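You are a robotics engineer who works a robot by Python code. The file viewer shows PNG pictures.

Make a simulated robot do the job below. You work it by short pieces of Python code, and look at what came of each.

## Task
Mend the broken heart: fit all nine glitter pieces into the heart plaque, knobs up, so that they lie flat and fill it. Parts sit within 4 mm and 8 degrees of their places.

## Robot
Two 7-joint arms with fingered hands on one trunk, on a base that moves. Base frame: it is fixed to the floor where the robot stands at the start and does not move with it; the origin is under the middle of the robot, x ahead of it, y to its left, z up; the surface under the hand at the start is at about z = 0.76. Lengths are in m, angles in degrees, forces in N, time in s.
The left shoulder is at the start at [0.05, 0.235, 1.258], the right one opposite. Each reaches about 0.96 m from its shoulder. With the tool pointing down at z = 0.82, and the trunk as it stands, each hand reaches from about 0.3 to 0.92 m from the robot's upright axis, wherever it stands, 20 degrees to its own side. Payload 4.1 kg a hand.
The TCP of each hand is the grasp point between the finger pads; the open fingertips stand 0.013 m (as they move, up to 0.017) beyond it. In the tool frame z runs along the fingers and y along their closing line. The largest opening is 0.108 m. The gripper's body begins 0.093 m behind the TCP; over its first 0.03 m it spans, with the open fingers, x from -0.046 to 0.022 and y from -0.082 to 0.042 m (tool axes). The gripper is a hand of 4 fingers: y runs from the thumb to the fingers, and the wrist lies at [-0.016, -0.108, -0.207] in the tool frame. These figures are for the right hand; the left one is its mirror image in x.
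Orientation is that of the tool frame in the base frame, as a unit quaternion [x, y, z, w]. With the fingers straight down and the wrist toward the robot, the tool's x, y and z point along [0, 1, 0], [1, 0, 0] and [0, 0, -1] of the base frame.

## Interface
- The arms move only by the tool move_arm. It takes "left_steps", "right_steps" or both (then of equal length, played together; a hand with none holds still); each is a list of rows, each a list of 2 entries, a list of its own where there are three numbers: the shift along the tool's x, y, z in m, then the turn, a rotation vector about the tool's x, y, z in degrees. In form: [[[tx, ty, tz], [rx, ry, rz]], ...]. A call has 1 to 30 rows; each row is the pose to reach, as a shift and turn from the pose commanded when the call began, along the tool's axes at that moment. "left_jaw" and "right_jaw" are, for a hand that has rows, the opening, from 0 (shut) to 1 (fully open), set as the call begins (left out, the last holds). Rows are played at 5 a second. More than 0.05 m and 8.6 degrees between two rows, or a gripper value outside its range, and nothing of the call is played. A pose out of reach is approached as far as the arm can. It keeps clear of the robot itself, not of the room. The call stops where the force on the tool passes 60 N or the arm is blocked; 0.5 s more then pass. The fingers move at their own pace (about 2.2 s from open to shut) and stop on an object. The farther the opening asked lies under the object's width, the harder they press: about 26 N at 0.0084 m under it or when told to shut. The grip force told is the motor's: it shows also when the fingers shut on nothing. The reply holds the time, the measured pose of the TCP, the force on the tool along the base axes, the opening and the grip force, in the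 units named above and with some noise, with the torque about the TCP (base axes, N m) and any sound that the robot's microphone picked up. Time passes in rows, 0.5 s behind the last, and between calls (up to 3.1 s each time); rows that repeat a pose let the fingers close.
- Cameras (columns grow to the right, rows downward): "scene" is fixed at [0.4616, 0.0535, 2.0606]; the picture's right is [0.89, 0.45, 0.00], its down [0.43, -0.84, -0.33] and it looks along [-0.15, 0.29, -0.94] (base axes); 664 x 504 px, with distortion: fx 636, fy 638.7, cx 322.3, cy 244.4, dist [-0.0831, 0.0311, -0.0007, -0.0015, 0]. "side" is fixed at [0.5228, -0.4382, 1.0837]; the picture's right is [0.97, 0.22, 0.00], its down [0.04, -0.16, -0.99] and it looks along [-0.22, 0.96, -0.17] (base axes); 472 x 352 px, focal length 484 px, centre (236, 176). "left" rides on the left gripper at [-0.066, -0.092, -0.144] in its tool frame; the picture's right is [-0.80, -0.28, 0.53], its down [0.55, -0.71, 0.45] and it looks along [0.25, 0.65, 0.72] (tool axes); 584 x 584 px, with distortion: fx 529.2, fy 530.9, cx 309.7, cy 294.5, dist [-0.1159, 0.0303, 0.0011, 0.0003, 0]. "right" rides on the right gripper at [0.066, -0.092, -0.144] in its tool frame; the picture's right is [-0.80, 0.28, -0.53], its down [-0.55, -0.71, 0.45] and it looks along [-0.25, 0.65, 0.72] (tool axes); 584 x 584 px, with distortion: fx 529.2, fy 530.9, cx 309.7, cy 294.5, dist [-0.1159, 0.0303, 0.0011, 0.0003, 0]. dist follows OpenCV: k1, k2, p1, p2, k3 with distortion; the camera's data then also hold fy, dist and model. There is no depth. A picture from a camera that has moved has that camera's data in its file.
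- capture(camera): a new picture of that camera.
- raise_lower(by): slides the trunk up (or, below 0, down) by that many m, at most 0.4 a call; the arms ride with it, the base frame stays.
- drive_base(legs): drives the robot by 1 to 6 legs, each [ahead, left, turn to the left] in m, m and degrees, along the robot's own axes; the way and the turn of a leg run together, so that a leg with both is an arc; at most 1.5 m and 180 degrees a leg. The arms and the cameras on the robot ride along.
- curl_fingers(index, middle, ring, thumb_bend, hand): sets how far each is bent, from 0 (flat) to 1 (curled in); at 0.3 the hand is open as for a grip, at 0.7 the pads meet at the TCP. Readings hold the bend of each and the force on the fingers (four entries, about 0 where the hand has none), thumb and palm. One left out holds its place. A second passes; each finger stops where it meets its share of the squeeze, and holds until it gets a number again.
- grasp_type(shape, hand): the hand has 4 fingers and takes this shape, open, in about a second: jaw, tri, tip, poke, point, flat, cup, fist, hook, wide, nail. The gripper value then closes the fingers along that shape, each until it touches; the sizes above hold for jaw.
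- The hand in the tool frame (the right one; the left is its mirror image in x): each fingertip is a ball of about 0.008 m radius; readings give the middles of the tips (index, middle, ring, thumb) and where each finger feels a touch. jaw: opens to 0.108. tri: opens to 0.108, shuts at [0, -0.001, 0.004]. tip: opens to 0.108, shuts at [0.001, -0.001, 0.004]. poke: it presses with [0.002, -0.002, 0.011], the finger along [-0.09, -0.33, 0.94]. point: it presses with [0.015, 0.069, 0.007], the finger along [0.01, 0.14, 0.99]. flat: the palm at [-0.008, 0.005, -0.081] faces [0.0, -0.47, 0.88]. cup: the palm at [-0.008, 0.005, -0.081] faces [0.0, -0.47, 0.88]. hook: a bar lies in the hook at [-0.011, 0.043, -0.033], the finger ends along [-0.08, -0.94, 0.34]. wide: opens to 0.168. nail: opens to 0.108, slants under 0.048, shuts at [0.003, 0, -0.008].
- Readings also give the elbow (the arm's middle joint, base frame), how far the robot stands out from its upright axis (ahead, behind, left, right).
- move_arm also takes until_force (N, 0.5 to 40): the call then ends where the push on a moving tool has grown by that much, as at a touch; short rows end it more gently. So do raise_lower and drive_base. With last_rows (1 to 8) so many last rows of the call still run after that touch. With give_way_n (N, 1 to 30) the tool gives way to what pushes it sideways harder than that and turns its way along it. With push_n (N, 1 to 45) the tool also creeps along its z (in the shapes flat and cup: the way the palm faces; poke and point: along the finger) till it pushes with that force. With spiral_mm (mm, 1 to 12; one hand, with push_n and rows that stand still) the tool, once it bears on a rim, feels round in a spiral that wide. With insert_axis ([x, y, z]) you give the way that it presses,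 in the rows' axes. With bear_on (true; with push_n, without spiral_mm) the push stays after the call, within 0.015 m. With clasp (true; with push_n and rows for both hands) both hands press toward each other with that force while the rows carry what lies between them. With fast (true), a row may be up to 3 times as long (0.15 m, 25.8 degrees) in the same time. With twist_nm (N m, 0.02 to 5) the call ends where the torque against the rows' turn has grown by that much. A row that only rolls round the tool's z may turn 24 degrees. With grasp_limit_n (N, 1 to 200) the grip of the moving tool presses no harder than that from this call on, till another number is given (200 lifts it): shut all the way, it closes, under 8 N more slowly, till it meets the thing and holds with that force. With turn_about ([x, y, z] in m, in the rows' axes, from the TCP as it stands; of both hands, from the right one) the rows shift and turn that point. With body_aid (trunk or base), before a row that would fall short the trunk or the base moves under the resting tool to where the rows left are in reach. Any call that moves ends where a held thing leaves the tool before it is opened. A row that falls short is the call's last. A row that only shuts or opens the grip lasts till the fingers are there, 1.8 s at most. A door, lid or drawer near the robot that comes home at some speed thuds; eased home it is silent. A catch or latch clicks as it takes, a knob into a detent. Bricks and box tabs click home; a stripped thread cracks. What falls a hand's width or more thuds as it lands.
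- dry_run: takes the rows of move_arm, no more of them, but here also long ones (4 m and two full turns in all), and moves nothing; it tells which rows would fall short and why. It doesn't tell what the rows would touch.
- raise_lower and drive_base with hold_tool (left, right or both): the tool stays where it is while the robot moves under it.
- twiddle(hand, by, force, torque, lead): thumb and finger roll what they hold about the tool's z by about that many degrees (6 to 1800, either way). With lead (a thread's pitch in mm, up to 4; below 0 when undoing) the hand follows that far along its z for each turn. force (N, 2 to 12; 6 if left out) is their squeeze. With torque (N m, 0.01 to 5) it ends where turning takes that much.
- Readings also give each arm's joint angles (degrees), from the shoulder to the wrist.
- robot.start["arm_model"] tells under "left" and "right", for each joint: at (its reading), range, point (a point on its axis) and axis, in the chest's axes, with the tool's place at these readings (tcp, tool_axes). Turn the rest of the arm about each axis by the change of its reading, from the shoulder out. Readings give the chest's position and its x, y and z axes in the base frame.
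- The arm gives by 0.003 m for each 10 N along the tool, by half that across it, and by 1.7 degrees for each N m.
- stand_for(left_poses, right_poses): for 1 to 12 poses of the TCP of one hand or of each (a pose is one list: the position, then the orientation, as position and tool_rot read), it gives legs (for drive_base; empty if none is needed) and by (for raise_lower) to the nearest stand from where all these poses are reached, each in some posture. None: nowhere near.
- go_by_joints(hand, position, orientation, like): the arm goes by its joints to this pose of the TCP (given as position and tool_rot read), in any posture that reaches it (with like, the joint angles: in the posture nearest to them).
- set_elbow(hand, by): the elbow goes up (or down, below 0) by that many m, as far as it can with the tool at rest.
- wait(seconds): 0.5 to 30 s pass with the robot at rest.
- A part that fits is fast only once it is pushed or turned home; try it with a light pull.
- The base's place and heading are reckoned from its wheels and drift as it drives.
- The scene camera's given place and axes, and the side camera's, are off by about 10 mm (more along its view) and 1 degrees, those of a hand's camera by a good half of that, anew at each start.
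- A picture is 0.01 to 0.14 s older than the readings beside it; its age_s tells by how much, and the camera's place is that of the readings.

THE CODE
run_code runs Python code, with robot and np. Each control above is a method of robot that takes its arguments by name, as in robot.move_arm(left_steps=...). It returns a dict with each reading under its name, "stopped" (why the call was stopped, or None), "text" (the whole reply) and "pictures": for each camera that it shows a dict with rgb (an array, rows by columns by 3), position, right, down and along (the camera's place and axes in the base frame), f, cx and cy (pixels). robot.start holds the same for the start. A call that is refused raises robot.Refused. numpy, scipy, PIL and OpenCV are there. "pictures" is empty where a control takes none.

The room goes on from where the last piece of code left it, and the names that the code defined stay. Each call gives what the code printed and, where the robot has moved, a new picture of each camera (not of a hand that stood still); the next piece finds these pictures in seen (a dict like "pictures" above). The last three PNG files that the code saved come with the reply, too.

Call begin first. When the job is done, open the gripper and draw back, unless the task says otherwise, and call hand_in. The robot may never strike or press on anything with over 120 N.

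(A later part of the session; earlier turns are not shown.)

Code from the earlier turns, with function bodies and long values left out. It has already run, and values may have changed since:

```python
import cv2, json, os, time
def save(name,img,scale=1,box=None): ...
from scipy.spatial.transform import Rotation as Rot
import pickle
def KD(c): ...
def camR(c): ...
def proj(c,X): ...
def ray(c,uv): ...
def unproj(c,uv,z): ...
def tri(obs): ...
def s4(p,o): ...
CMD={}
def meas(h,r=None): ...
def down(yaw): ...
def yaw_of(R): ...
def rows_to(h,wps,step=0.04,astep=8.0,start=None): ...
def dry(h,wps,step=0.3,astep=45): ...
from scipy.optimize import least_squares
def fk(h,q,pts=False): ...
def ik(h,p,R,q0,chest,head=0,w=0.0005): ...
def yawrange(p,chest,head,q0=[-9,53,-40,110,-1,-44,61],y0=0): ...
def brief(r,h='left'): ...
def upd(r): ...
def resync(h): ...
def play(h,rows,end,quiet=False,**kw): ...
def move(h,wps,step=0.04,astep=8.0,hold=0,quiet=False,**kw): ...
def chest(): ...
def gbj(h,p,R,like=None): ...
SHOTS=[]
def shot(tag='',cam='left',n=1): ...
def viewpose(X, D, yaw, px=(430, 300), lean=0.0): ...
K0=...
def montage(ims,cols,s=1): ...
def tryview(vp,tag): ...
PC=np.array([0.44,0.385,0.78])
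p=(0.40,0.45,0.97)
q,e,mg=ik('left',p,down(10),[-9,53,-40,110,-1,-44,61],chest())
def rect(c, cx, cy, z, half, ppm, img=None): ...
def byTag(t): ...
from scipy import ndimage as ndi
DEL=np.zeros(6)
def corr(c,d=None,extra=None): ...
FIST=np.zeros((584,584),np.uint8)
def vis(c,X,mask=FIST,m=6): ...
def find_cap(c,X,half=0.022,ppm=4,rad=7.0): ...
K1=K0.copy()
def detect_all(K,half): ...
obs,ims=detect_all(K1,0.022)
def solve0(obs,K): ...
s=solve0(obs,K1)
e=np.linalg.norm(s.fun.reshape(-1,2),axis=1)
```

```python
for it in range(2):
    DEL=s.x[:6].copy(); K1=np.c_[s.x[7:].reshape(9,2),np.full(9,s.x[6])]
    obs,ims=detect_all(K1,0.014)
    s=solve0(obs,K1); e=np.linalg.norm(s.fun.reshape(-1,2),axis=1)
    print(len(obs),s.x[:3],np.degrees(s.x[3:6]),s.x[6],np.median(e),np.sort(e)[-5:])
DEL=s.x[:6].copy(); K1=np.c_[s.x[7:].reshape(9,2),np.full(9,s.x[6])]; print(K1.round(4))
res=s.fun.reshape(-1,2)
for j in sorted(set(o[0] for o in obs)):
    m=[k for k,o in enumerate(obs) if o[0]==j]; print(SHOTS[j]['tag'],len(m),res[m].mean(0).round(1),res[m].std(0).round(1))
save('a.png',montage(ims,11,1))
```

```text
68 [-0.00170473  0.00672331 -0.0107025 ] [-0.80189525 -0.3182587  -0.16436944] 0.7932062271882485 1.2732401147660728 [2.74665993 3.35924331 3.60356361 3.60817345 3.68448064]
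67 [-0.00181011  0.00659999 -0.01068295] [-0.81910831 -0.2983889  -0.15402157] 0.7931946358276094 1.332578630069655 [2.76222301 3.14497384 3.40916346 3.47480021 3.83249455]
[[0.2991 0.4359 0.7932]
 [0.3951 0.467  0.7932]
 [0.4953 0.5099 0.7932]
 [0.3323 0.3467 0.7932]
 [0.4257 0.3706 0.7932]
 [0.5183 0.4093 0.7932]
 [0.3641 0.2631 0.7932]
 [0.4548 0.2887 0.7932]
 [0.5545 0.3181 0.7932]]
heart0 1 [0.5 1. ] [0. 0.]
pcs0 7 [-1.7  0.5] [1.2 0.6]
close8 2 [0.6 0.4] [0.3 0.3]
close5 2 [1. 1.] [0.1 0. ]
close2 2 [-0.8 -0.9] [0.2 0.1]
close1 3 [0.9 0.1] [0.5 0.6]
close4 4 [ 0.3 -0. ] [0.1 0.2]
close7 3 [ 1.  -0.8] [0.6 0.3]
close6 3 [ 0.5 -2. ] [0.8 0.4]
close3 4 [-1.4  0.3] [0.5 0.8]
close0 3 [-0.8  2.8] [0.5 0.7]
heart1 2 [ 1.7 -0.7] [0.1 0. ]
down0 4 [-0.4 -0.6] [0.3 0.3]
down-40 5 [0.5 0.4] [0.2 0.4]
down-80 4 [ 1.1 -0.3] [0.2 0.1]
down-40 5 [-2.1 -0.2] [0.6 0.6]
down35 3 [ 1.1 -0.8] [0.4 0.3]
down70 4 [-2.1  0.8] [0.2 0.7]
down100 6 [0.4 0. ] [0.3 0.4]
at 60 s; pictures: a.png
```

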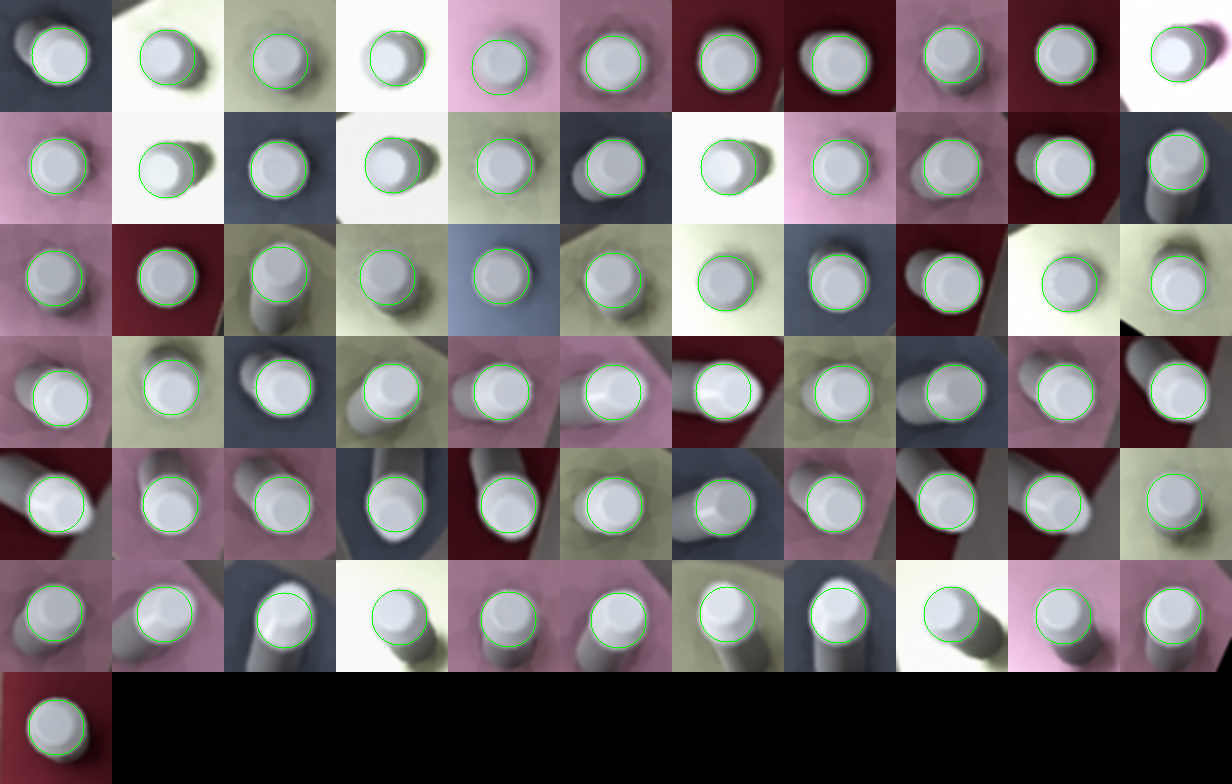

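```python
cs=[robot.capture(camera='left')['pictures']['left'] for i in range(5)]
for c in cs:
    sh=cv2.phaseCorrelate(cs[0]['rgb'][:,330:].mean(2),c['rgb'][:,330:].mean(2))[0]
    print(c['position'],proj(c,K1[4]).round(2),np.round(sh,2),c['age_s'])
print(SHOTS[-1]['position'],proj(SHOTS[-1],K1[4]),cv2.phaseCorrelate(cs[0]['rgb'][:,330:].mean(2),SHOTS[-1]['rgb'][:,330:].mean(2))[0])
r=upd(robot.wait(seconds=0.5)); brief(r)
ZT=0.777
ims=[rect(corr(byTag(f'close{i}')),K1[i,0],K1[i,1],ZT,0.05,4) for i in range(9)]
save('a.png',montage(ims,3))
ims=[rect(corr(byTag(t)),0.335,0.625,0.785,0.125,2.4) for t in('heart0','heart1','heart2','heart3')]
save('b.png',montage(ims,2))
```

```text
[0.4979 0.2412 1.0685] [429.39 384.31] [0. 0.] 0.128
[0.4979 0.2412 1.0685] [429.39 384.31] [0.02 0.  ] 0.128
[0.4979 0.2412 1.0685] [429.39 384.31] [-0. -0.] 0.128
[0.4979 0.2412 1.0685] [429.39 384.31] [0.04 0.  ] 0.128
[0.4979 0.2412 1.0685] [429.39 384.31] [-0.  0.] 0.128
[0.4979 0.2412 1.0685] [429.3928345  384.30857193] (0.006434640379481493, -0.0013975548959592743)
t=60.8 left p=[0.4204 0.3187 0.925 ] yaw=99.8 tilt=0.3 F=[-1.1, -0.8, -0.7] open=0.0 gf=0.0 q=[1, -4, -10, 107, -43, -115, 93] stop=None
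at 61 s; pictures: scene, side, a.png, b.png
```

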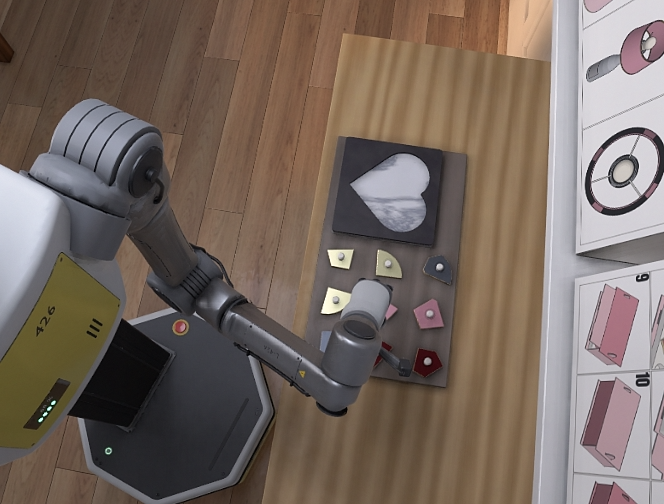

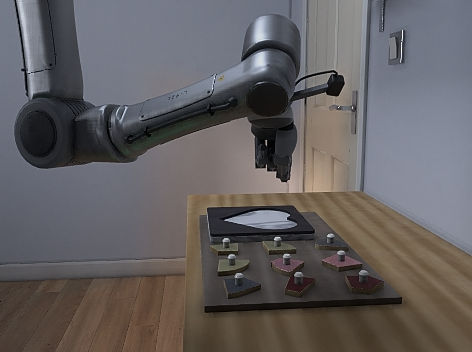

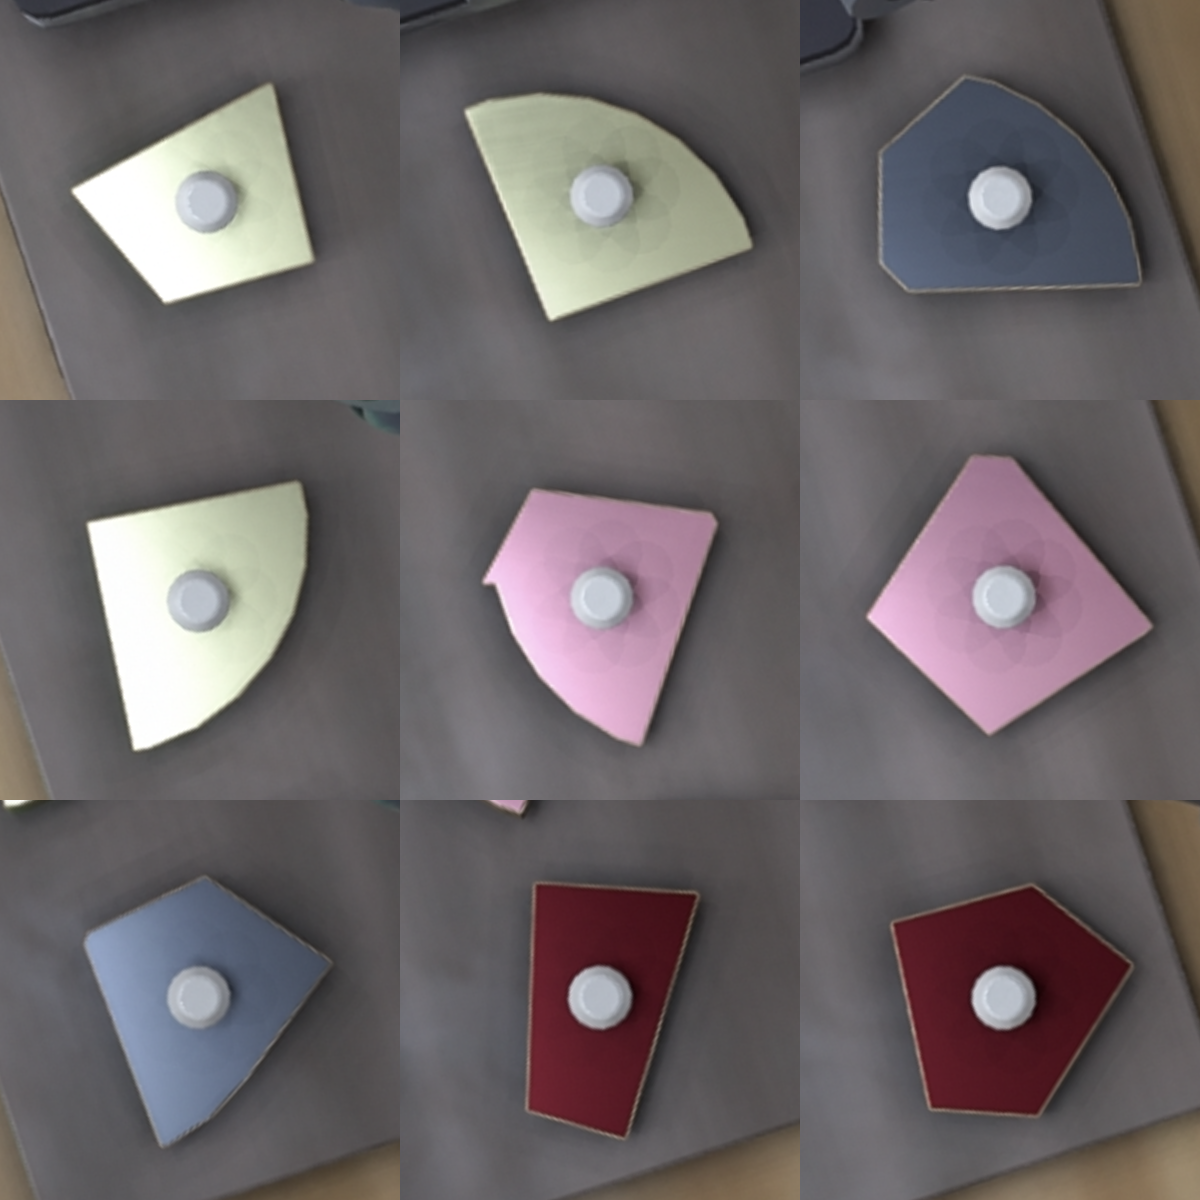

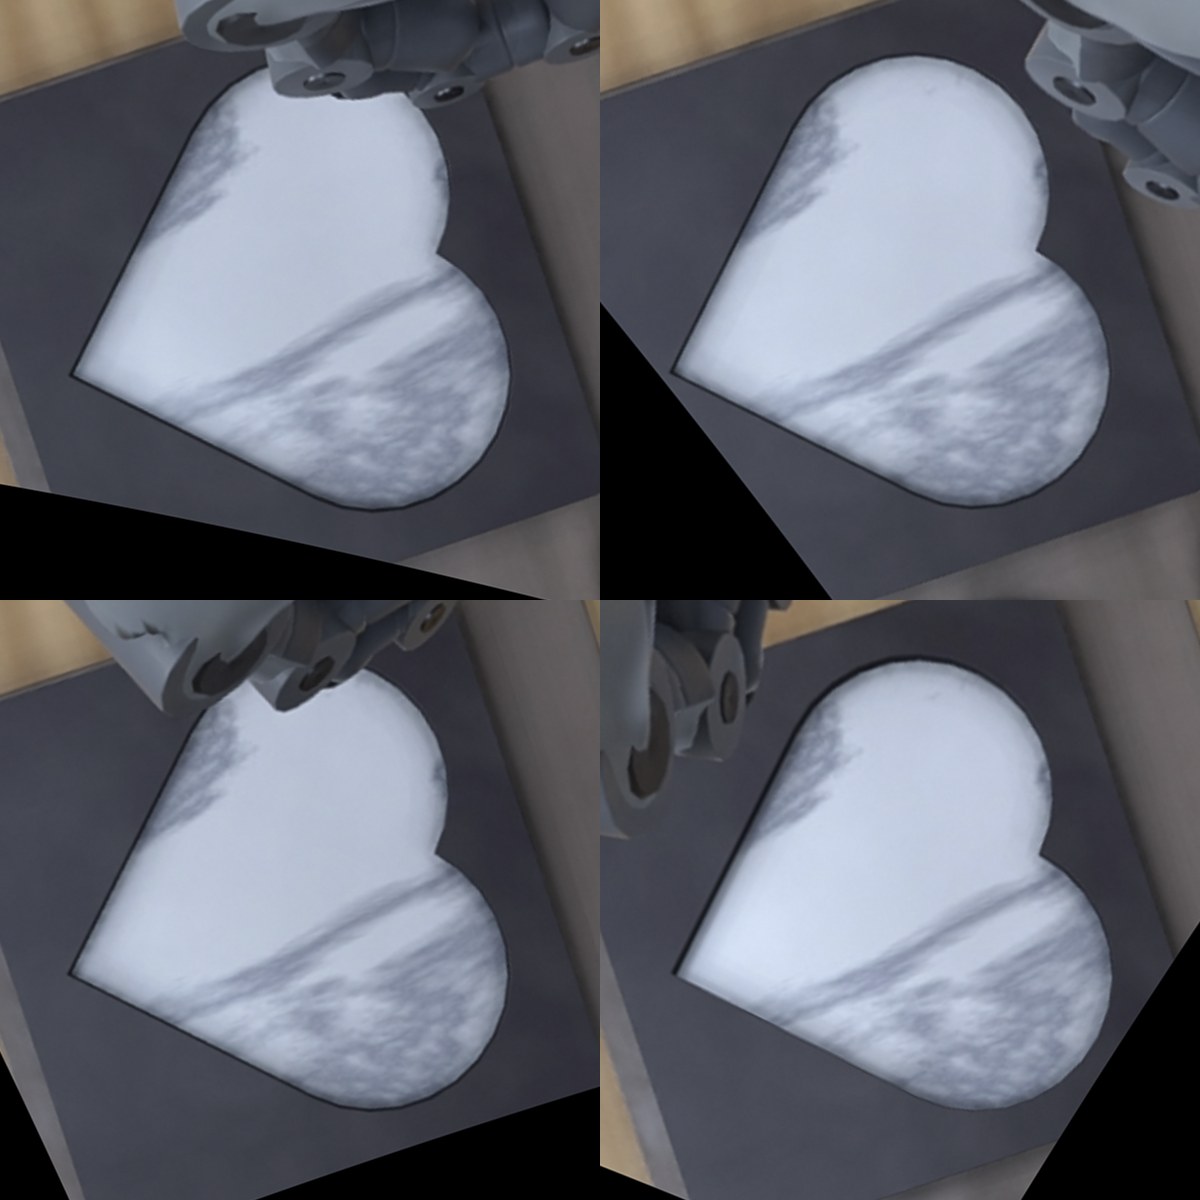

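```python
raw={0:[(72,190),(272,83),(314,260),(165,303)],
1:[(465,110),(490,100),(540,94),(592,100),(645,119),(690,150),(725,190),(745,222),(752,246),(551,321)],
2:[(965,75),(985,78),(1035,103),(1080,137),(1112,178),(1133,228),(1141,284),(908,292),(880,262),(880,152)],
3:[(87,523),(300,482),(307,512),(305,565),(292,615),(268,660),(235,698),(195,730),(150,749),(134,750)],
4:[(533,489),(710,513),(717,523),(641,745),(625,741),(578,713),(540,675),(512,632),(495,583),(483,582)],
5:[(973,456),(1012,458),(1153,626),(989,735),(867,617)],
6:[(205,876),(332,962),(225,1103),(205,1122),(163,1147),(84,940)],
7:[(534,883),(699,892),(627,1139),(526,1109)],
8:[(891,923),(1033,884),(1134,964),(1039,1116),(930,1109)]}
POLY={}
for i,v in raw.items():
    v=np.array(v,float)-[400*(i%3),400*(i//3)]
    POLY[i]=np.c_[K1[i,0]+(v[:,0]-199.5)/4000,K1[i,1]-(v[:,1]-199.5)/4000]   # clockwise seen from above
def samples(poly,ds=0.0025,end=0.0015):
    E=[];T=[]
    for k in range(len(poly)):
        L=np.linalg.norm(poly[(k+1)%len(poly)]-poly[k]); e=min(end,L*0.3); n=max(2,int((L-2*e)/ds)+1)
        for t in np.linspace(e/L,1-e/L,n): E.append(k); T.append(t)
    return np.array(E),np.array(T)
def spts(poly,E,T):
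    a=poly[E]; b=poly[(E+1)%len(poly)]; d=b-a; d/=np.linalg.norm(d,axis=1,keepdims=True)
    return a+(b-a)*T[:,None],np.c_[-d[:,1],d[:,0]]   # outward normal for clockwise polygons
def lum(c):
    if 'lum' not in c: c['lum']=((c['rgb'].astype(np.float32)/255)**1.5)@np.float32([0.4,0.4,0.2])
    return c['lum']
def edge_find(c,X,N,rng_px=4,sign=-1,L=None):
    # X (n,3) points, N (n,3) outward normals; gives edge pixel, image normal, strength
    uv=proj(c,X); tg=proj(c,X+0.0005*np.cross([0,0,1.],N))-uv; tg/=np.linalg.norm(tg,axis=1,keepdims=True)+1e-12
    n=np.c_[tg[:,1],-tg[:,0]]; sg=np.sign(((proj(c,X+0.0005*N)-uv)*n).sum(1)); n*=sg[:,None]
    ss=np.arange(-rng_px-1,rng_px+1.01,0.25); L=lum(c) if L is None else L
    pr=0
    for o in(-1.5,-0.75,0,0.75,1.5):
        Q=(uv[:,None,:]+ss[None,:,None]*n[:,None,:]+o*tg[:,None,:]).astype(np.float32)
        pr=pr+cv2.remap(L,Q[...,0],Q[...,1],cv2.INTER_CUBIC)/5
    g=sign*ndi.gaussian_filter1d(pr,1.5,axis=1,order=1)*4
    g2=g[:,4:-4]; k=g2.argmax(1)+4; ar=np.arange(len(k))
    den=g[ar,k-1]-2*g[ar,k]+g[ar,k+1]; off=np.clip(0.5*(g[ar,k-1]-g[ar,k+1])/np.where(np.abs(den)<1e-9,-1e-9,den),-1,1)
    sp=ss[k]+off*0.25; st=g[ar,k]*((k>4)&(k<len(ss)-5))
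    return uv+sp[:,None]*n,n,st
def knob_clear(c,X,kxy,z0,h=0.022,r=0.0095):
    ok=np.ones(len(X),bool); d=c['position']-X
    for dz in np.linspace(0.003,h,6):
        q=X+d*((z0+dz-X[:,2])/d[:,2])[:,None]; ok&=np.linalg.norm(q[:,:2]-kxy,axis=1)>r
    return ok
def heart_pts(hp,n_arc=40,n_side=25,trim=0.03):
    # hp: cx,cy,theta,a (side); local x from tip to notch; gives points, outward normals
    cx,cy,th,a=hp[:4]; h=a/np.sqrt(2); Pn=[];Nn=[]
    for sgn in(1,-1):
        t=np.linspace(trim,1,n_side)[:,None]
        Pn.append(np.array([-h,0])+t*np.array([h,sgn*h])); Nn.append(np.tile([-1/np.sqrt(2),sgn/np.sqrt(2)],(n_side,1)))
        an=np.radians(np.linspace(135,-45+trim*100,n_arc)); nn=np.c_[np.cos(an),sgn*np.sin(an)]
        Pn.append(np.array([h/2,sgn*h/2])+a/2*nn); Nn.append(nn)
    Pn=np.vstack(Pn);Nn=np.vstack(Nn); Rm=np.array([[np.cos(th),-np.sin(th)],[np.sin(th),np.cos(th)]])
    return Pn@Rm.T+[cx,cy],Nn@Rm.T
tip=np.array([0.335+(72-299.5)/2400,0.625-(375-299.5)/2400]); notch=np.array([0.335+(440-299.5)/2400,0.625-(253-299.5)/2400])
HP=np.r_[(tip+notch)/2,np.arctan2(*(notch-tip)[::-1]),np.linalg.norm(notch-tip)/np.sqrt(2)]; ZR=0.786; ZF=0.779
print(HP,np.degrees(HP[2]))
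EX=np.zeros((len(SHOTS),6)); SMP={i:samples(POLY[i]) for i in range(9)}
def z3(p,z): return np.c_[p,np.full(len(p),z)]
def gather(rp):
    O=[]
    for j,c0 in enumerate(SHOTS[:22]):
        c=corr(c0,DEL,EX[j])
        for i in range(9):
            p,n=spts(POLY[i],*SMP[i]); X=z3(p,ZT); ok=vis(c,X)&knob_clear(c,X,K1[i,:2],ZT)&(np.linalg.norm(X-c['position'],axis=1)<0.52)
            if ok.sum()<8: continue
            e,nn,st=edge_find(c,X[ok],z3(n[ok],0),rp); g=st>0.012
            O.append((j,i,np.where(ok)[0][g],e[g],nn[g]))
        p,n=heart_pts(HP); far=((p-c['position'][:2])*n).sum(1)>0
        X=np.c_[p,np.where(far,ZF,ZR)]; ok=vis(c,X)&(np.linalg.norm(X-c['position'],axis=1)<0.52)
        if ok.sum()>15:
            e,nn,st=edge_find(c,X[ok],z3(n[ok],0),rp); g=st>0.02
            O.append((j,'H',np.where(ok)[0][g],e[g],nn[g],far[ok][g]))
    return O
from scipy.sparse import lil_matrix
def BA(O):
    global DEL,EX,ZT,HP,ZR,ZF,POLY,K1
    nv=[len(POLY[i]) for i in range(9)]; o_p=np.cumsum([0]+[2*n for n in nv]); nS=22
    x0=np.r_[DEL,ZT,HP,ZR,ZF,K1[0,2],K1[:,:2].ravel(),EX[:nS].ravel(),np.concatenate([POLY[i].ravel() for i in range(9)])]
    b=32+6*nS; P0=x0[b:].copy()
    def un(x): return x[:6],x[6],x[7:11],x[11],x[12],np.c_[x[14:32].reshape(9,2),np.full(9,x[13])],x[32:b].reshape(nS,6),{i:x[b+o_p[i]:b+o_p[i+1]].reshape(-1,2) for i in range(9)}
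    def f(x):
        d,zt,hp,zr,zf,K,ex,pl=un(x); cs=[corr(SHOTS[j],d,ex[j]) for j in range(nS)]; R=[]
        sp={i:z3(spts(pl[i],*SMP[i])[0],zt) for i in range(9)}; hpts=heart_pts(hp)[0]
        for o in O:
            X=sp[o[1]][o[2]] if o[1]!='H' else np.c_[hpts[o[2]],np.where(o[5],zf,zr)]
            R.append(((proj(cs[o[0]],X)-o[3])*o[4]).sum(1)/0.8)
        for j,i,uv in obs: R.append((proj(cs[j],K[i])-uv)/0.8)
        R.append((ex/np.array([0.0004]*3+[0.0018]*3)).ravel()); R.append((x[b:]-P0)/0.002)
        return np.concatenate(R)
    x=x0.copy()
    for it in range(4):
        r=f(x); J=np.stack([(f(x+1e-6*np.eye(len(x))[k])-r)/1e-6 for k in range(len(x))],1) if it<2 else J
        w=np.ones(len(r)); m=len(r)-6*nS-len(P0); w[:m]=1/np.sqrt(1+(r[:m]/0.7)**2)
        H=(J*w[:,None]).T@(J*w[:,None]); x=x-np.linalg.solve(H,(J*w[:,None]).T@(r*w))
    r=f(x); DEL,ZT,HP,ZR,ZF,K1,EX,POLY=un(x); sd=np.sqrt(np.diag(np.linalg.inv(H)))
    print('rms px',np.median(np.abs(r[:m]))*0.8*1.48,'DEL',DEL[:3].round(4),np.degrees(DEL[3:]).round(2),'ZT',round(ZT,4),'ZK',K1[0,2].round(4),'ZR',round(ZR,4),'ZF',round(ZF,4),HP.round(4),'sd',sd[:14].round(4))
t=time.time()
for rp in(6,3): BA(gather(rp)); print(time.time()-t)
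print(np.c_[EX[:,:3]*1000,np.degrees(EX[:,3:])].round(2))
```

```text
[0.316875   0.61895833 0.32011923 0.11422596] 18.341481076286133
rms px 0.24361308954983427 DEL [-0.0024  0.007  -0.0111] [-0.69 -0.3  -0.2 ] ZT 0.7806 ZK 0.7937 ZR 0.792 ZF 0.7844 [0.3159 0.6198 0.3218 0.1122] sd [0.0003 0.0003 0.0005 0.0007 0.0006 0.0009 0.0005 0.0003 0.0003 0.0012
 0.0001 0.0006 0.0006 0.0005]
18.692296504974365
rms px 0.21552695971373037 DEL [-0.0029  0.0068 -0.0111] [-0.66 -0.24 -0.12] ZT 0.7808 ZK 0.794 ZR 0.7926 ZF 0.7865 [0.3163 0.6199 0.3205 0.1118] sd [0.0003 0.0002 0.0005 0.0007 0.0006 0.0008 0.0005 0.0002 0.0003 0.0011
 0.0001 0.0005 0.0005 0.0005]
35.43622136116028
[[-0.16  0.11 -0.14  0.04  0.04 -0.07]
 [-0.08  0.33 -1.08  0.14  0.01  0.06]
 [-0.31 -0.11  0.09 -0.11  0.07 -0.02]
 [-0.27 -0.38 -0.48 -0.13  0.07  0.02]
 [ 0.41 -0.05 -0.37  0.01 -0.15  0.04]
 [ 0.18 -0.36  0.75 -0.04 -0.11 -0.02]
 [-0.13 -0.22 -0.25 -0.04 -0.01 -0.12]
 [-0.02 -0.31  0.1  -0.05 -0.02  0.06]
 [ 0.3   0.01 -0.14 -0.07 -0.02  0.08]
 [ 0.44  0.5  -1.12  0.1   0.02  0.01]
 [-0.7   0.69 -0.26  0.14  0.1   0.03]
 [-0.04  0.04  0.09 -0.    0.06 -0.06]
 [ 0.13 -0.01 -0.1  -0.02 -0.07  0.04]
 [-0.16  0.11  0.04  0.08  0.07  0.05]
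 [-0.12 -0.11  0.53  0.09 -0.   -0.02]
 [ 0.33  0.07  0.12 -0.01 -0.04 -0.  ]
 [-0.37  0.22  0.37  0.08 -0.01  0.02]
 [-0.09 -0.42 -0.73  0.09 -0.04 -0.03]
 [-0.05  0.35  1.04  0.03 -0.16  0.15]
 [ 0.18 -0.65  0.52 -0.06 -0.06 -0.04]
 [-0.53 -0.21  0.75  0.04  0.03  0.01]
 [ 0.52  0.02  0.27 -0.06 -0.1  -0.09]]
at 61 s; pictures: none, as the robot has not moved
```

```python
def R2(a): return np.array([[np.cos(a),-np.sin(a)],[np.sin(a),np.cos(a)]])
def centroid(p):
    x,y=p.T; x1,y1=np.roll(x,-1),np.roll(y,-1); cr=x*y1-x1*y; A=cr.sum()/2
    return np.array([((x+x1)*cr).sum(),((y+y1)*cr).sum()])/(6*A),abs(A)
LOC={i:(POLY[i]-K1[i,:2])*1000 for i in range(9)}
for i in range(9):
    c,A=centroid(LOC[i]); print(i,c.round(2),round(A),np.linalg.norm(np.roll(LOC[i],-1,0)-LOC[i],axis=1).round(1))
a=HP[3]*1000; print('heart area',a*a*(1+np.pi/4),sum(centroid(LOC[i])[1] for i in range(9)))
# matched edges (piece, edge index)
M=[((4,0),(8,2)),((4,2),(1,9)),((4,9),(2,9)),((8,3),(2,8)),((2,7),(5,0)),((8,4),(5,4)),((2,6),(3,9)),((5,1),(3,0)),((1,8),(6,4)),((6,5),(8,1)),((6,0),(0,2)),((0,3),(8,0)),((5,3),(7,0)),((0,0),(7,3))]
def edge(i,k): return LOC[i][k],LOC[i][(k+1)%len(LOC[i])]
pose={8:np.zeros(3)}
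def tf(q,p): return p@R2(q[2]).T+q[:2]
while len(pose)<9:
    for A,B in M+[(b,a_) for a_,b in M]:
        if A[0] in pose and B[0] not in pose and np.linalg.norm(np.subtract(*edge(*A)))>20:
            a0,a1=[tf(pose[A[0]],p) for p in edge(*A)]; b0,b1=edge(*B)
            th=np.arctan2(*(a0-a1)[::-1])-np.arctan2(*(b1-b0)[::-1]); pose[B[0]]=np.r_[(a0+a1)/2-R2(th)@((b0+b1)/2),th]
def drawlay(pose,name,heart=None,ppm=5,c0=(0,0)):
    im=np.full((1000,1000,3),255,np.uint8); T=lambda p:np.c_[500+(p[:,0]-c0[0])*ppm,500-(p[:,1]-c0[1])*ppm]
    for i,q in pose.items():
        cv2.polylines(im,[(T(tf(q,LOC[i]))*16).astype(np.int32)],True,tuple(int(v) for v in np.random.default_rng(i).integers(0,200,3)),1,cv2.LINE_AA,4)
        u=T(q[None,:2])[0].astype(int); cv2.circle(im,tuple(int(v) for v in u),7*ppm,(0,0,0),1); cv2.putText(im,str(i),(int(u[0])-10,int(u[1])+10),0,1,(0,0,0),2)
    if heart is not None:
        for u in T(heart): cv2.circle(im,(int(u[0]*16),int(u[1]*16)),16,(255,0,0),-1,cv2.LINE_AA,4)
    save(name,im)
drawlay(pose,'a.png',ppm=4)
```

```text
0 [0.21 0.04] 1878 [56.4 45.8 38.2 36.3]
1 [ 0.29 -0.05] 2475 [ 6.1 13.  12.8 13.4 13.2 12.2 10.7  8.  53.8 56.6]
2 [ 0.16 -0.04] 2662 [ 5.6 13.9 13.6 12.8 13.1 15.3 58.4 10.3 27.7 28.3]
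3 [0.04 0.2 ] 2410 [53.2  8.4 12.9 12.3 12.5 12.7 11.8 12.9  3.5 57.1]
4 [0.3  0.05] 2313 [44.4  3.1 58.6  5.9 12.6 12.5 12.5 12.7  3.5 26.8]
5 [ 0.15 -0.05] 2671 [ 9.8 54.8 48.9 42.5 47.9]
6 [ 0.31 -0.31] 2311 [38.2 43.5  8.6 12.2 56.4 34.4]
7 [0.05 0.07] 2064 [42.1 64.9 26.4 57.4]
8 [0.2  0.06] 2439 [37.3 32.8 45.3 27.7 47.9]
heart area 22316.399139180703 21223.829398619502
at 61 s; pictures: a.png
```

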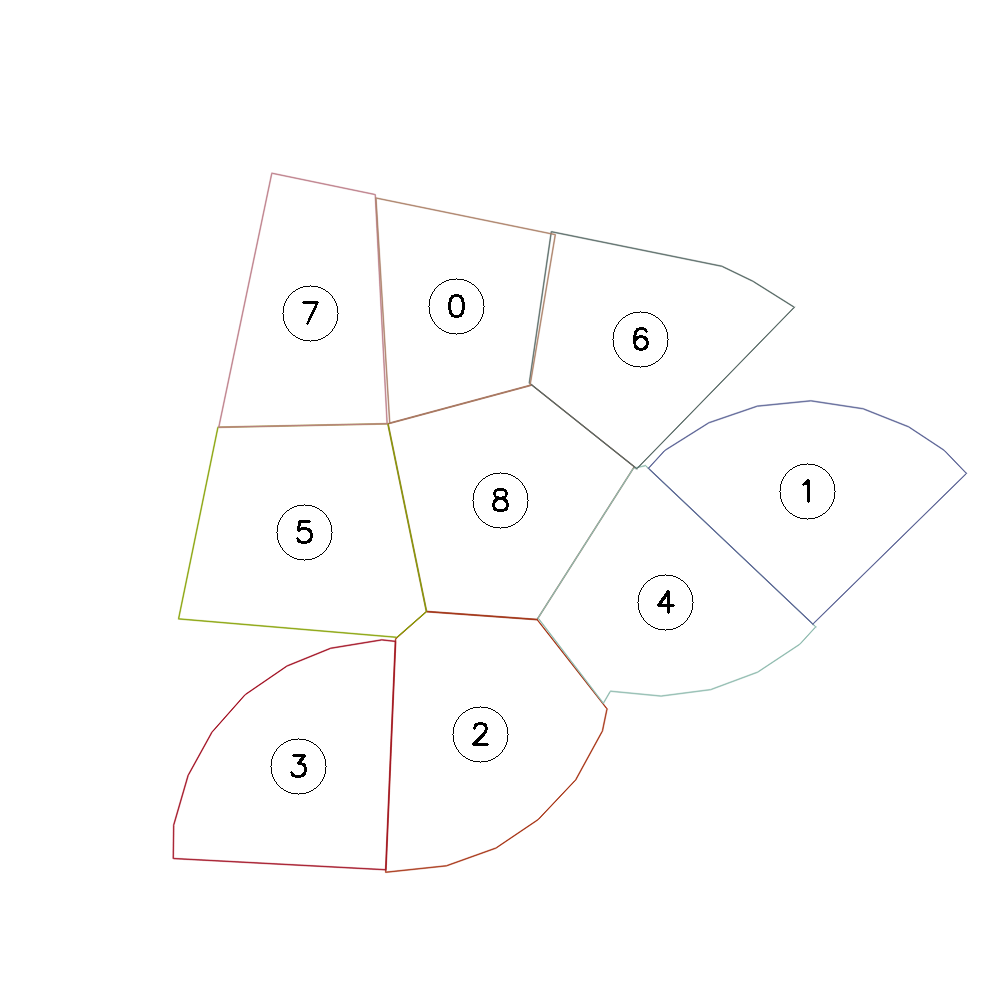

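```python
M=[((4,0),(8,2)),((4,2),(3,9)),((4,9),(2,9)),((8,3),(2,8)),((2,7),(5,0)),((8,4),(5,4)),((2,6),(1,9)),((5,1),(1,8)),((3,0),(6,4)),((6,5),(8,1)),((6,0),(0,2)),((0,3),(8,0)),((5,3),(7,0)),((0,0),(7,3))]
pose={8:np.zeros(3)}
while len(pose)<9:
    for A,B in M+[(b,a_) for a_,b in M]:
        if A[0] in pose and B[0] not in pose and np.linalg.norm(np.subtract(*edge(*A)))>20:
            a0,a1=[tf(pose[A[0]],p) for p in edge(*A)]; b0,b1=edge(*B)
            th=np.arctan2(*(a0-a1)[::-1])-np.arctan2(*(b1-b0)[::-1]); pose[B[0]]=np.r_[(a0+a1)/2-R2(th)@((b0+b1)/2),th]
tp=tf(pose[7],LOC[7][2]); nt=tf(pose[4],LOC[4][8]); th=np.arctan2(*(nt-tp)[::-1]); c0=(tp+nt)/2
pose={i:np.r_[R2(-th)@(q[:2]-c0),q[2]-th] for i,q in pose.items()}
def heart_sd(p,a):
    # signed distance to the heart outline (negative inside), heart frame, mm
    h=a/np.sqrt(2); q=np.c_[p[:,0],np.abs(p[:,1])]; c=np.array([h/2,h/2])
    along=(q-c)@np.array([1,1])/np.sqrt(2); side=(q-np.array([-h,0]))@np.array([-1,1])/np.sqrt(2)
    return np.where(along>0,np.linalg.norm(q-c,axis=1)-a/2,side)
BE={0:[1],1:range(0,8),2:range(0,6),3:range(1,9),4:range(3,8),5:[2],6:[1,2,3],7:[1,2]}
def lay_res(x,full=False):
    ps={i:x[3*i:3*i+3] for i in range(9)}; g,gb=x[27:29]; bias=x[29:38]; R=[]; info=[]
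    for A,B in M:
        a0,a1=[tf(ps[A[0]],p) for p in edge(*A)]; b0,b1=[tf(ps[B[0]],p) for p in edge(*B)]
        if np.linalg.norm(a1-a0)<np.linalg.norm(b1-b0): a0,a1,b0,b1=b0,b1,a0,a1
        d=(a1-a0)/np.linalg.norm(a1-a0); n=np.array([-d[1],d[0]]); gg=np.array([(b0-a0)@n,(b1-a0)@n])
        R+=list((gg-g-bias[A[0]]-bias[B[0]])*min(1,np.linalg.norm(b1-b0)/30)); info.append((A[0],B[0],gg.round(2)))
    for i,es in BE.items():
        pts=np.array([edge(i,k)[0]*(1-t)+edge(i,k)[1]*t for k in es for t in(0.1,0.9)]); sd=-heart_sd(tf(ps[i],pts),HP[3]*1000)
        R+=list((sd-gb-bias[i])*min(1,2/np.sqrt(len(pts)))); info.append((i,'H',sd.round(1)))
    R+=list(bias*0.3)
    return info if full else np.array(R)
s=least_squares(lay_res,np.r_[np.concatenate([pose[i] for i in range(9)]),1,1,np.zeros(9)])
print('gap',s.x[27:29],'bias',s.x[29:].round(2),'rms',s.fun.std())
for l in lay_res(s.x,True): print(l)
LAY={i:s.x[3*i:3*i+3].copy() for i in range(9)}; BIAS=s.x[29:].copy()
drawlay(LAY,'a.png',heart=heart_pts([0,0,0,HP[3]*1000],120,60,0)[0],c0=(8,0))
def target(i):
    q=LAY[i]; return HP[:2]+R2(HP[2])@q[:2]/1000, (np.degrees(q[2]+HP[2])+180)%360-180
for i in range(9): print(i,K1[i,:2].round(4),target(i))
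```

```text
gap [0.93147201 0.89289709] bias [-0.    0.13 -0.3   0.19  0.1  -0.27  0.3   0.07 -0.23] rms 0.07785606846772725
(4, 8, array([0.75, 0.85]))
(4, 3, array([1.14, 1.33]))
(4, 2, array([0.62, 0.86]))
(8, 2, array([0.45, 0.35]))
(2, 5, array([0.28, 0.29]))
(8, 5, array([0.51, 0.37]))
(2, 1, array([0.79, 0.74]))
(5, 1, array([0.77, 0.83]))
(3, 6, array([1.5 , 1.33]))
(6, 8, array([1.08, 0.94]))
(6, 0, array([1.52, 0.96]))
(0, 8, array([0.75, 0.63]))
(5, 7, array([0.84, 0.62]))
(0, 7, array([1.14, 0.87]))
(0, 'H', array([0.9, 0.9]))
(1, 'H', array([1.3, 0.9, 0.9, 1. , 1. , 1.1, 1.1, 1. , 1. , 1.1, 1. , 1. , 1. ,
       0.9, 0.9, 1.2]))
(2, 'H', array([0.9, 0.4, 0.5, 0.5, 0.5, 0.6, 0.6, 0.5, 0.6, 0.6, 0.7, 0.6]))
(3, 'H', array([1.4, 1. , 1. , 1.1, 1.1, 1.1, 1.1, 1. , 1. , 1.1, 1.1, 1.1, 1.1,
       1.1, 1. , 1.3]))
(4, 'H', array([1.2, 0.9, 0.9, 1. , 1. , 1. , 1. , 1. , 1. , 1. ]))
(5, 'H', array([0.6, 0.6]))
(6, 'H', array([1.1, 1.2, 1. , 1.3, 1.4, 1.2]))
(7, 'H', array([1. , 0.9, 1. , 0.9]))
0 [0.3    0.4367] (array([0.28633017, 0.63244704]), np.float64(140.1860289200274))
1 [0.3962 0.4675] (array([0.3795676 , 0.56547996]), np.float64(-129.75469727666476))
2 [0.4964 0.5103] (array([0.39226409, 0.60986582]), np.float64(-19.407221829776233))
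3 [0.3329 0.3473] (array([0.34786464, 0.70177799]), np.float64(109.40588483869567))
4 [0.4262 0.3708] (array([0.37247413, 0.66357988]), np.float64(140.18980313918314))
5 [0.5188 0.4091] (array([0.33223995, 0.57997296]), np.float64(-59.89608769516563))
6 [0.3647 0.2638] (array([0.30771961, 0.67586992]), np.float64(-170.26751108965743))
7 [0.4554 0.2889] (array([0.2789877 , 0.59599481]), np.float64(-99.91045416610444))
8 [0.5551 0.318 ] (array([0.33650963, 0.62965707]), np.float64(74.78810632578194))
at 61 s; pictures: a.png
```

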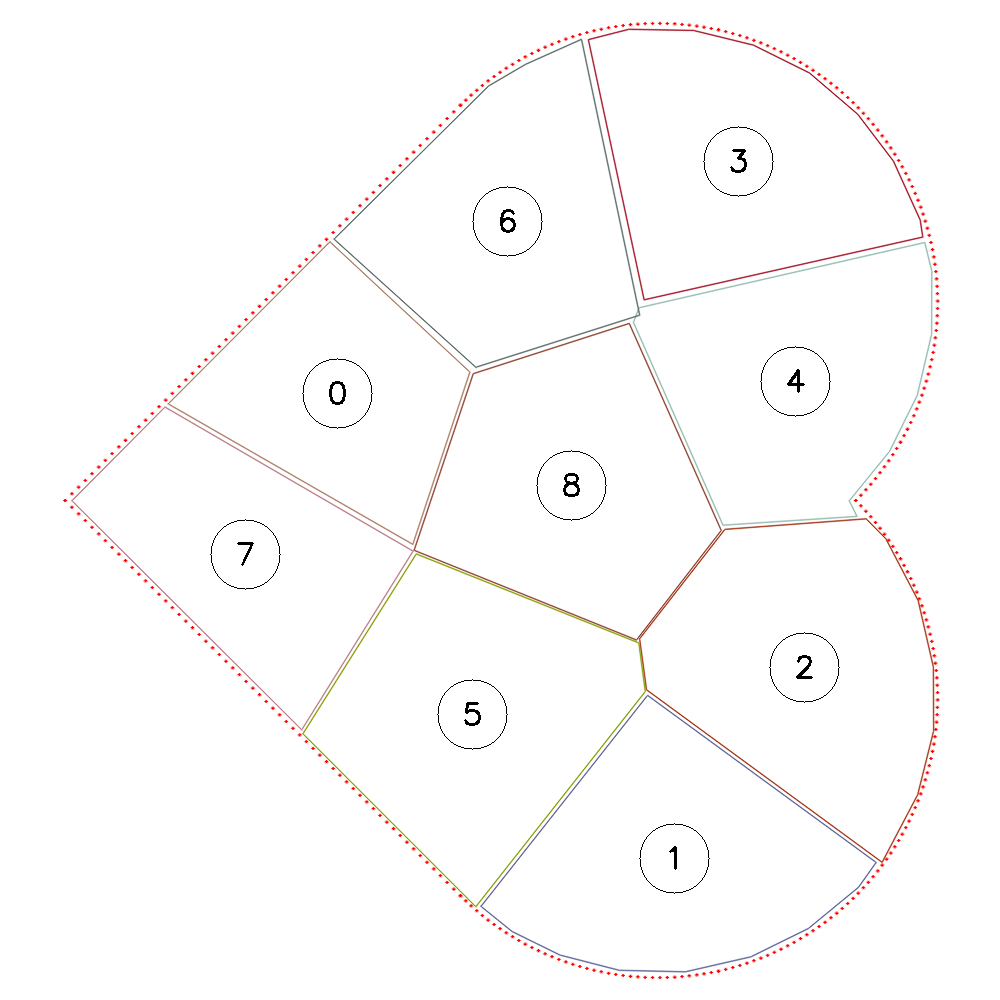

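```python
pickle.dump(dict(DEL=DEL,K1=K1,POLY=POLY,HP=HP,LAY=LAY,ZT=ZT,ZR=ZR,ZF=ZF),open('model.pkl','wb'))
move('left',[((0.42,0.38,0.97),down(60))])
p=(0.44,0.44,0.95)
q,e,mg=ik('left',p,down(10),[-9,53,-40,110,-1,-44,61],chest())
r=gbj('left',p,down(10),q)
def jaw(v,n=3,h='left',**kw):
    return play(h,[[[0,0,0],[0,0,0]]]*n,CMD[h],True,jaw=v,**kw)
ims=[]
for shp in('tip','tri'):
    r=upd(robot.grasp_type(shape=shp,hand='left'))
    for v in(0.35,0.22,0.11):
        r=jaw(v,4); print(shp,v,r['left_opening'],r['left_fingertips'],r['left_bend'])
        ims.append(robot.capture(camera='left')['pictures']['left']['rgb'])
save('a.png',montage(ims,3,0.75))
```

```text
t=62.5 left p=[0.4211 0.3803 0.9691] yaw=59.8 tilt=0.4 F=[-1.1, 0.7, 0.1] open=0.0 gf=0.0 q=[-7, 14, -12, 126, -24, -103, 64] stop=None
t=65.3 left p=[0.44   0.4397 0.9508] yaw=10.1 tilt=0.0 F=[0.2, -0.3, -0.3] open=0.0 gf=0.1 q=[-14, 65, -25, 125, 12, -54, 64] stop=None
tip 0.35 0.0366 [[0.0003, 0.0263, 0.0057], [0.0094, -0.0042, -0.0509], [0.0274, -0.0085, -0.0604], [0.0019, -0.0271, 0.0032]] [0.55, 0.93, 0.95, 0.56]
tip 0.22 0.0229 [[0.0003, 0.019, 0.004], [0.0094, -0.0042, -0.0509], [0.0274, -0.0085, -0.0604], [0.0007, -0.0203, 0.0025]] [0.61, 0.93, 0.95, 0.61]
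tip 0.11 0.0123 [[-0.0013, 0.0123, 0.0034], [0.0094, -0.0042, -0.0509], [0.0274, -0.0085, -0.0604], [-0.0004, -0.0145, 0.0031]] [0.65, 0.93, 0.95, 0.65]
tri 0.35 0.0369 [[-0.0088, 0.026, 0.0046], [0.0087, 0.0269, 0.0034], [0.0274, -0.0085, -0.0604], [0.0023, -0.0266, 0.0032]] [0.56, 0.56, 0.95, 0.57]
tri 0.22 0.0221 [[-0.0093, 0.019, 0.0047], [0.0088, 0.02, 0.0036], [0.0274, -0.0085, -0.0604], [0.0015, -0.021, 0.0042]] [0.61, 0.61, 0.95, 0.62]
tri 0.11 0.0099 [[-0.0097, 0.0125, 0.0045], [0.0088, 0.0137, 0.0035], [0.0274, -0.0085, -0.0604], [-0.0003, -0.0155, 0.0039]] [0.65, 0.66, 0.95, 0.66]
at 77 s; pictures: scene, left, side, a.png
```

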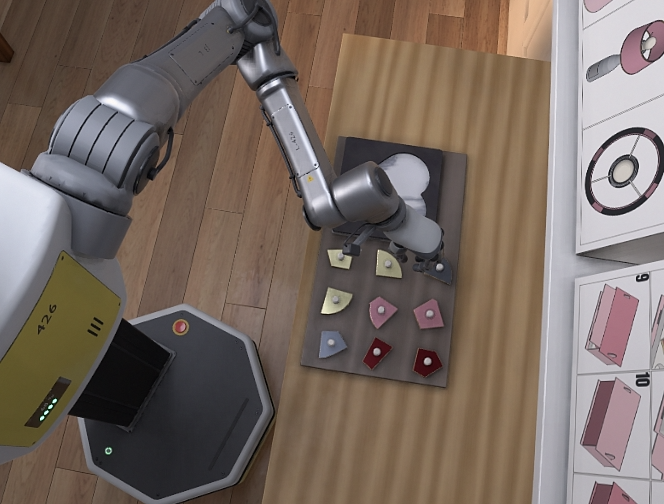

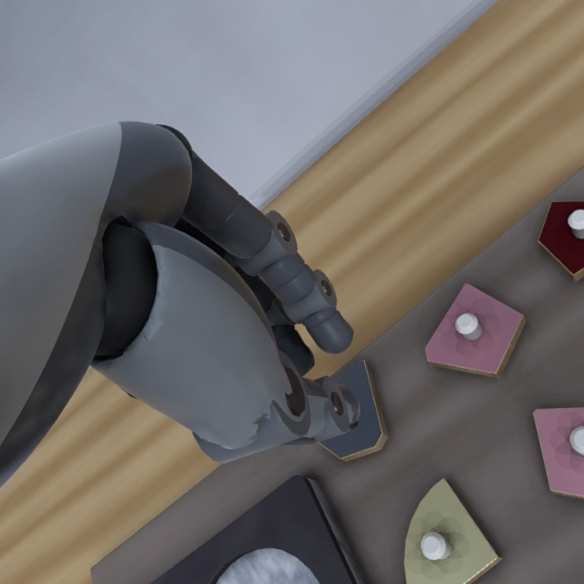

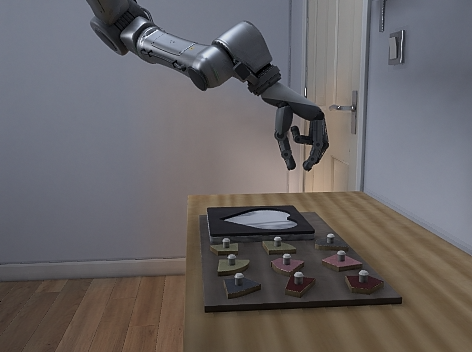

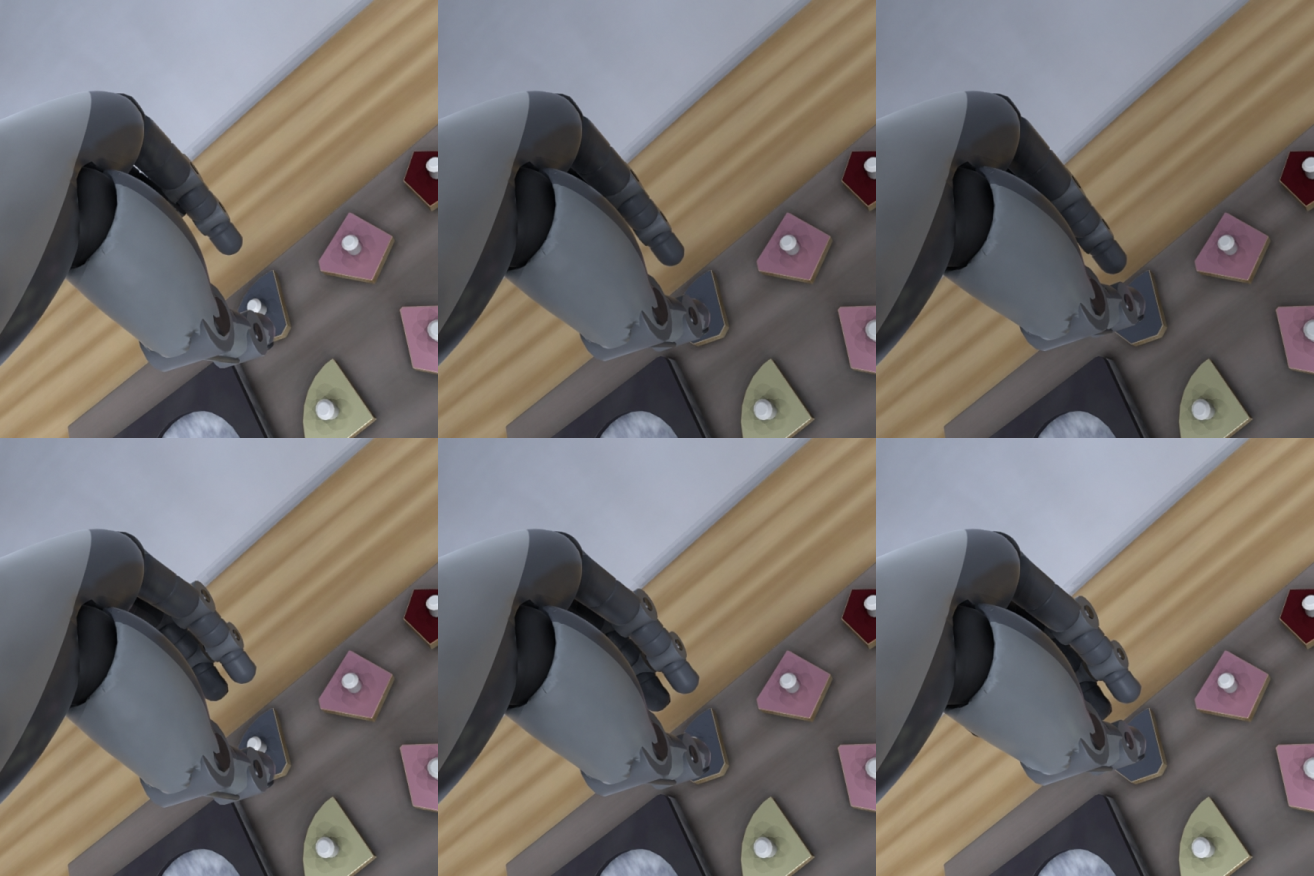

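```python
def avgpose(h='left',n=4):
    ps=[];rs=[];Fs=[]
    for k in range(n):
        r=upd(robot.wait(seconds=0.5)); p,R=meas(h); ps.append(p); rs.append(R.as_quat()); Fs.append(r[h+'_force'])
    return np.mean(ps,0),Rot.from_quat(rs).mean(),np.std(ps,0),np.mean(Fs,0)
KOFF=np.array([-0.0003,0.0005,0])   # knob axis in the tool frame
def over(xy,z,yaw):
    R=down(yaw); return np.array([xy[0],xy[1],z])-R.apply(KOFF),R
r=move('left',[over(K1[2],0.87,55)],jaw=0.3)
r=move('left',[over(K1[2],0.82,55)],step=0.02,hold=2)
# nominal camera mount from paired readings
TT=[]
for k in range(5):
    r=upd(robot.wait(seconds=0.5)); p,R=meas('left'); c=robot.capture(camera='left')['pictures']['left']
    print((p-CMD['left'][0]).round(4),(R*CMD['left'][1].inv()).as_rotvec(degrees=True).round(2),R.inv().apply(c['position']-p).round(4),(R.inv()*Rot.from_matrix(camR(c))).as_rotvec(degrees=True).round(2),r['left_force'])
c=shot('over2'); cc=corr(c)
def overlay(c,polys,pts=[],s=2,box=(200,150,584,584)):
    im=cv2.resize(c['rgb'][box[1]:box[3],box[0]:box[2]],None,fx=s,fy=s,interpolation=cv2.INTER_CUBIC)
    T=lambda X:((proj(c,X)-box[:2]+0.5)*s-0.5)
    for X,col in polys:
        for u in T(X):
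            if np.abs(u).max()<5000: cv2.circle(im,(int(u[0]*16),int(u[1]*16)),14,col,-1,cv2.LINE_AA,4)
    for X in pts:
        u=T(np.array(X)); cv2.drawMarker(im,(int(u[0]),int(u[1])),(255,0,255),cv2.MARKER_CROSS,12,1)
    return im
p,R=meas('left')
save('a.png',overlay(cc,[(z3(spts(POLY[2],*SMP[2])[0],ZT),(0,255,0))],[K1[2]]+[p+R.apply(t) for t in r['left_fingertips']]))
```

```text
t=79.3 left p=[0.4945 0.5101 0.8706] yaw=55.0 tilt=0.2 F=[0.9, -0.5, 0.0] open=0.0273 gf=0.0 q=[-2, 43, -22, 101, 2, -76, 86] stop=None
t=80.4 left p=[0.4962 0.509  0.8203] yaw=55.0 tilt=0.3 F=[-0.2, -0.3, -1.2] open=0.0273 gf=0.0 q=[-1, 40, -25, 92, -2, -69, 88] stop=None
[ 0.0003 -0.001   0.0005] [-0.07  0.14 -0.02] [-0.0628 -0.0907 -0.1433] [ -34.27  -48.21 -141.44] [0.3, 0.6, -0.3]
[ 0.0003 -0.001   0.0005] [-0.07  0.14 -0.02] [-0.0628 -0.0907 -0.1434] [ -34.27  -48.21 -141.44] [0.0, -0.2, 0.3]
[ 0.0003 -0.0009  0.0005] [-0.07  0.14 -0.02] [-0.0628 -0.0908 -0.1434] [ -34.28  -48.21 -141.44] [0.4, 0.1, -0.5]
[ 0.0003 -0.0009  0.0005] [-0.07  0.14 -0.02] [-0.0628 -0.0908 -0.1434] [ -34.28  -48.21 -141.44] [0.0, 0.0, -1.1]
[ 0.0003 -0.001   0.0005] [-0.07  0.14 -0.02] [-0.0628 -0.0907 -0.1434] [ -34.28  -48.21 -141.44] [-0.1, 0.4, 0.6]
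at 83 s; pictures: scene, left, side, a.png
```

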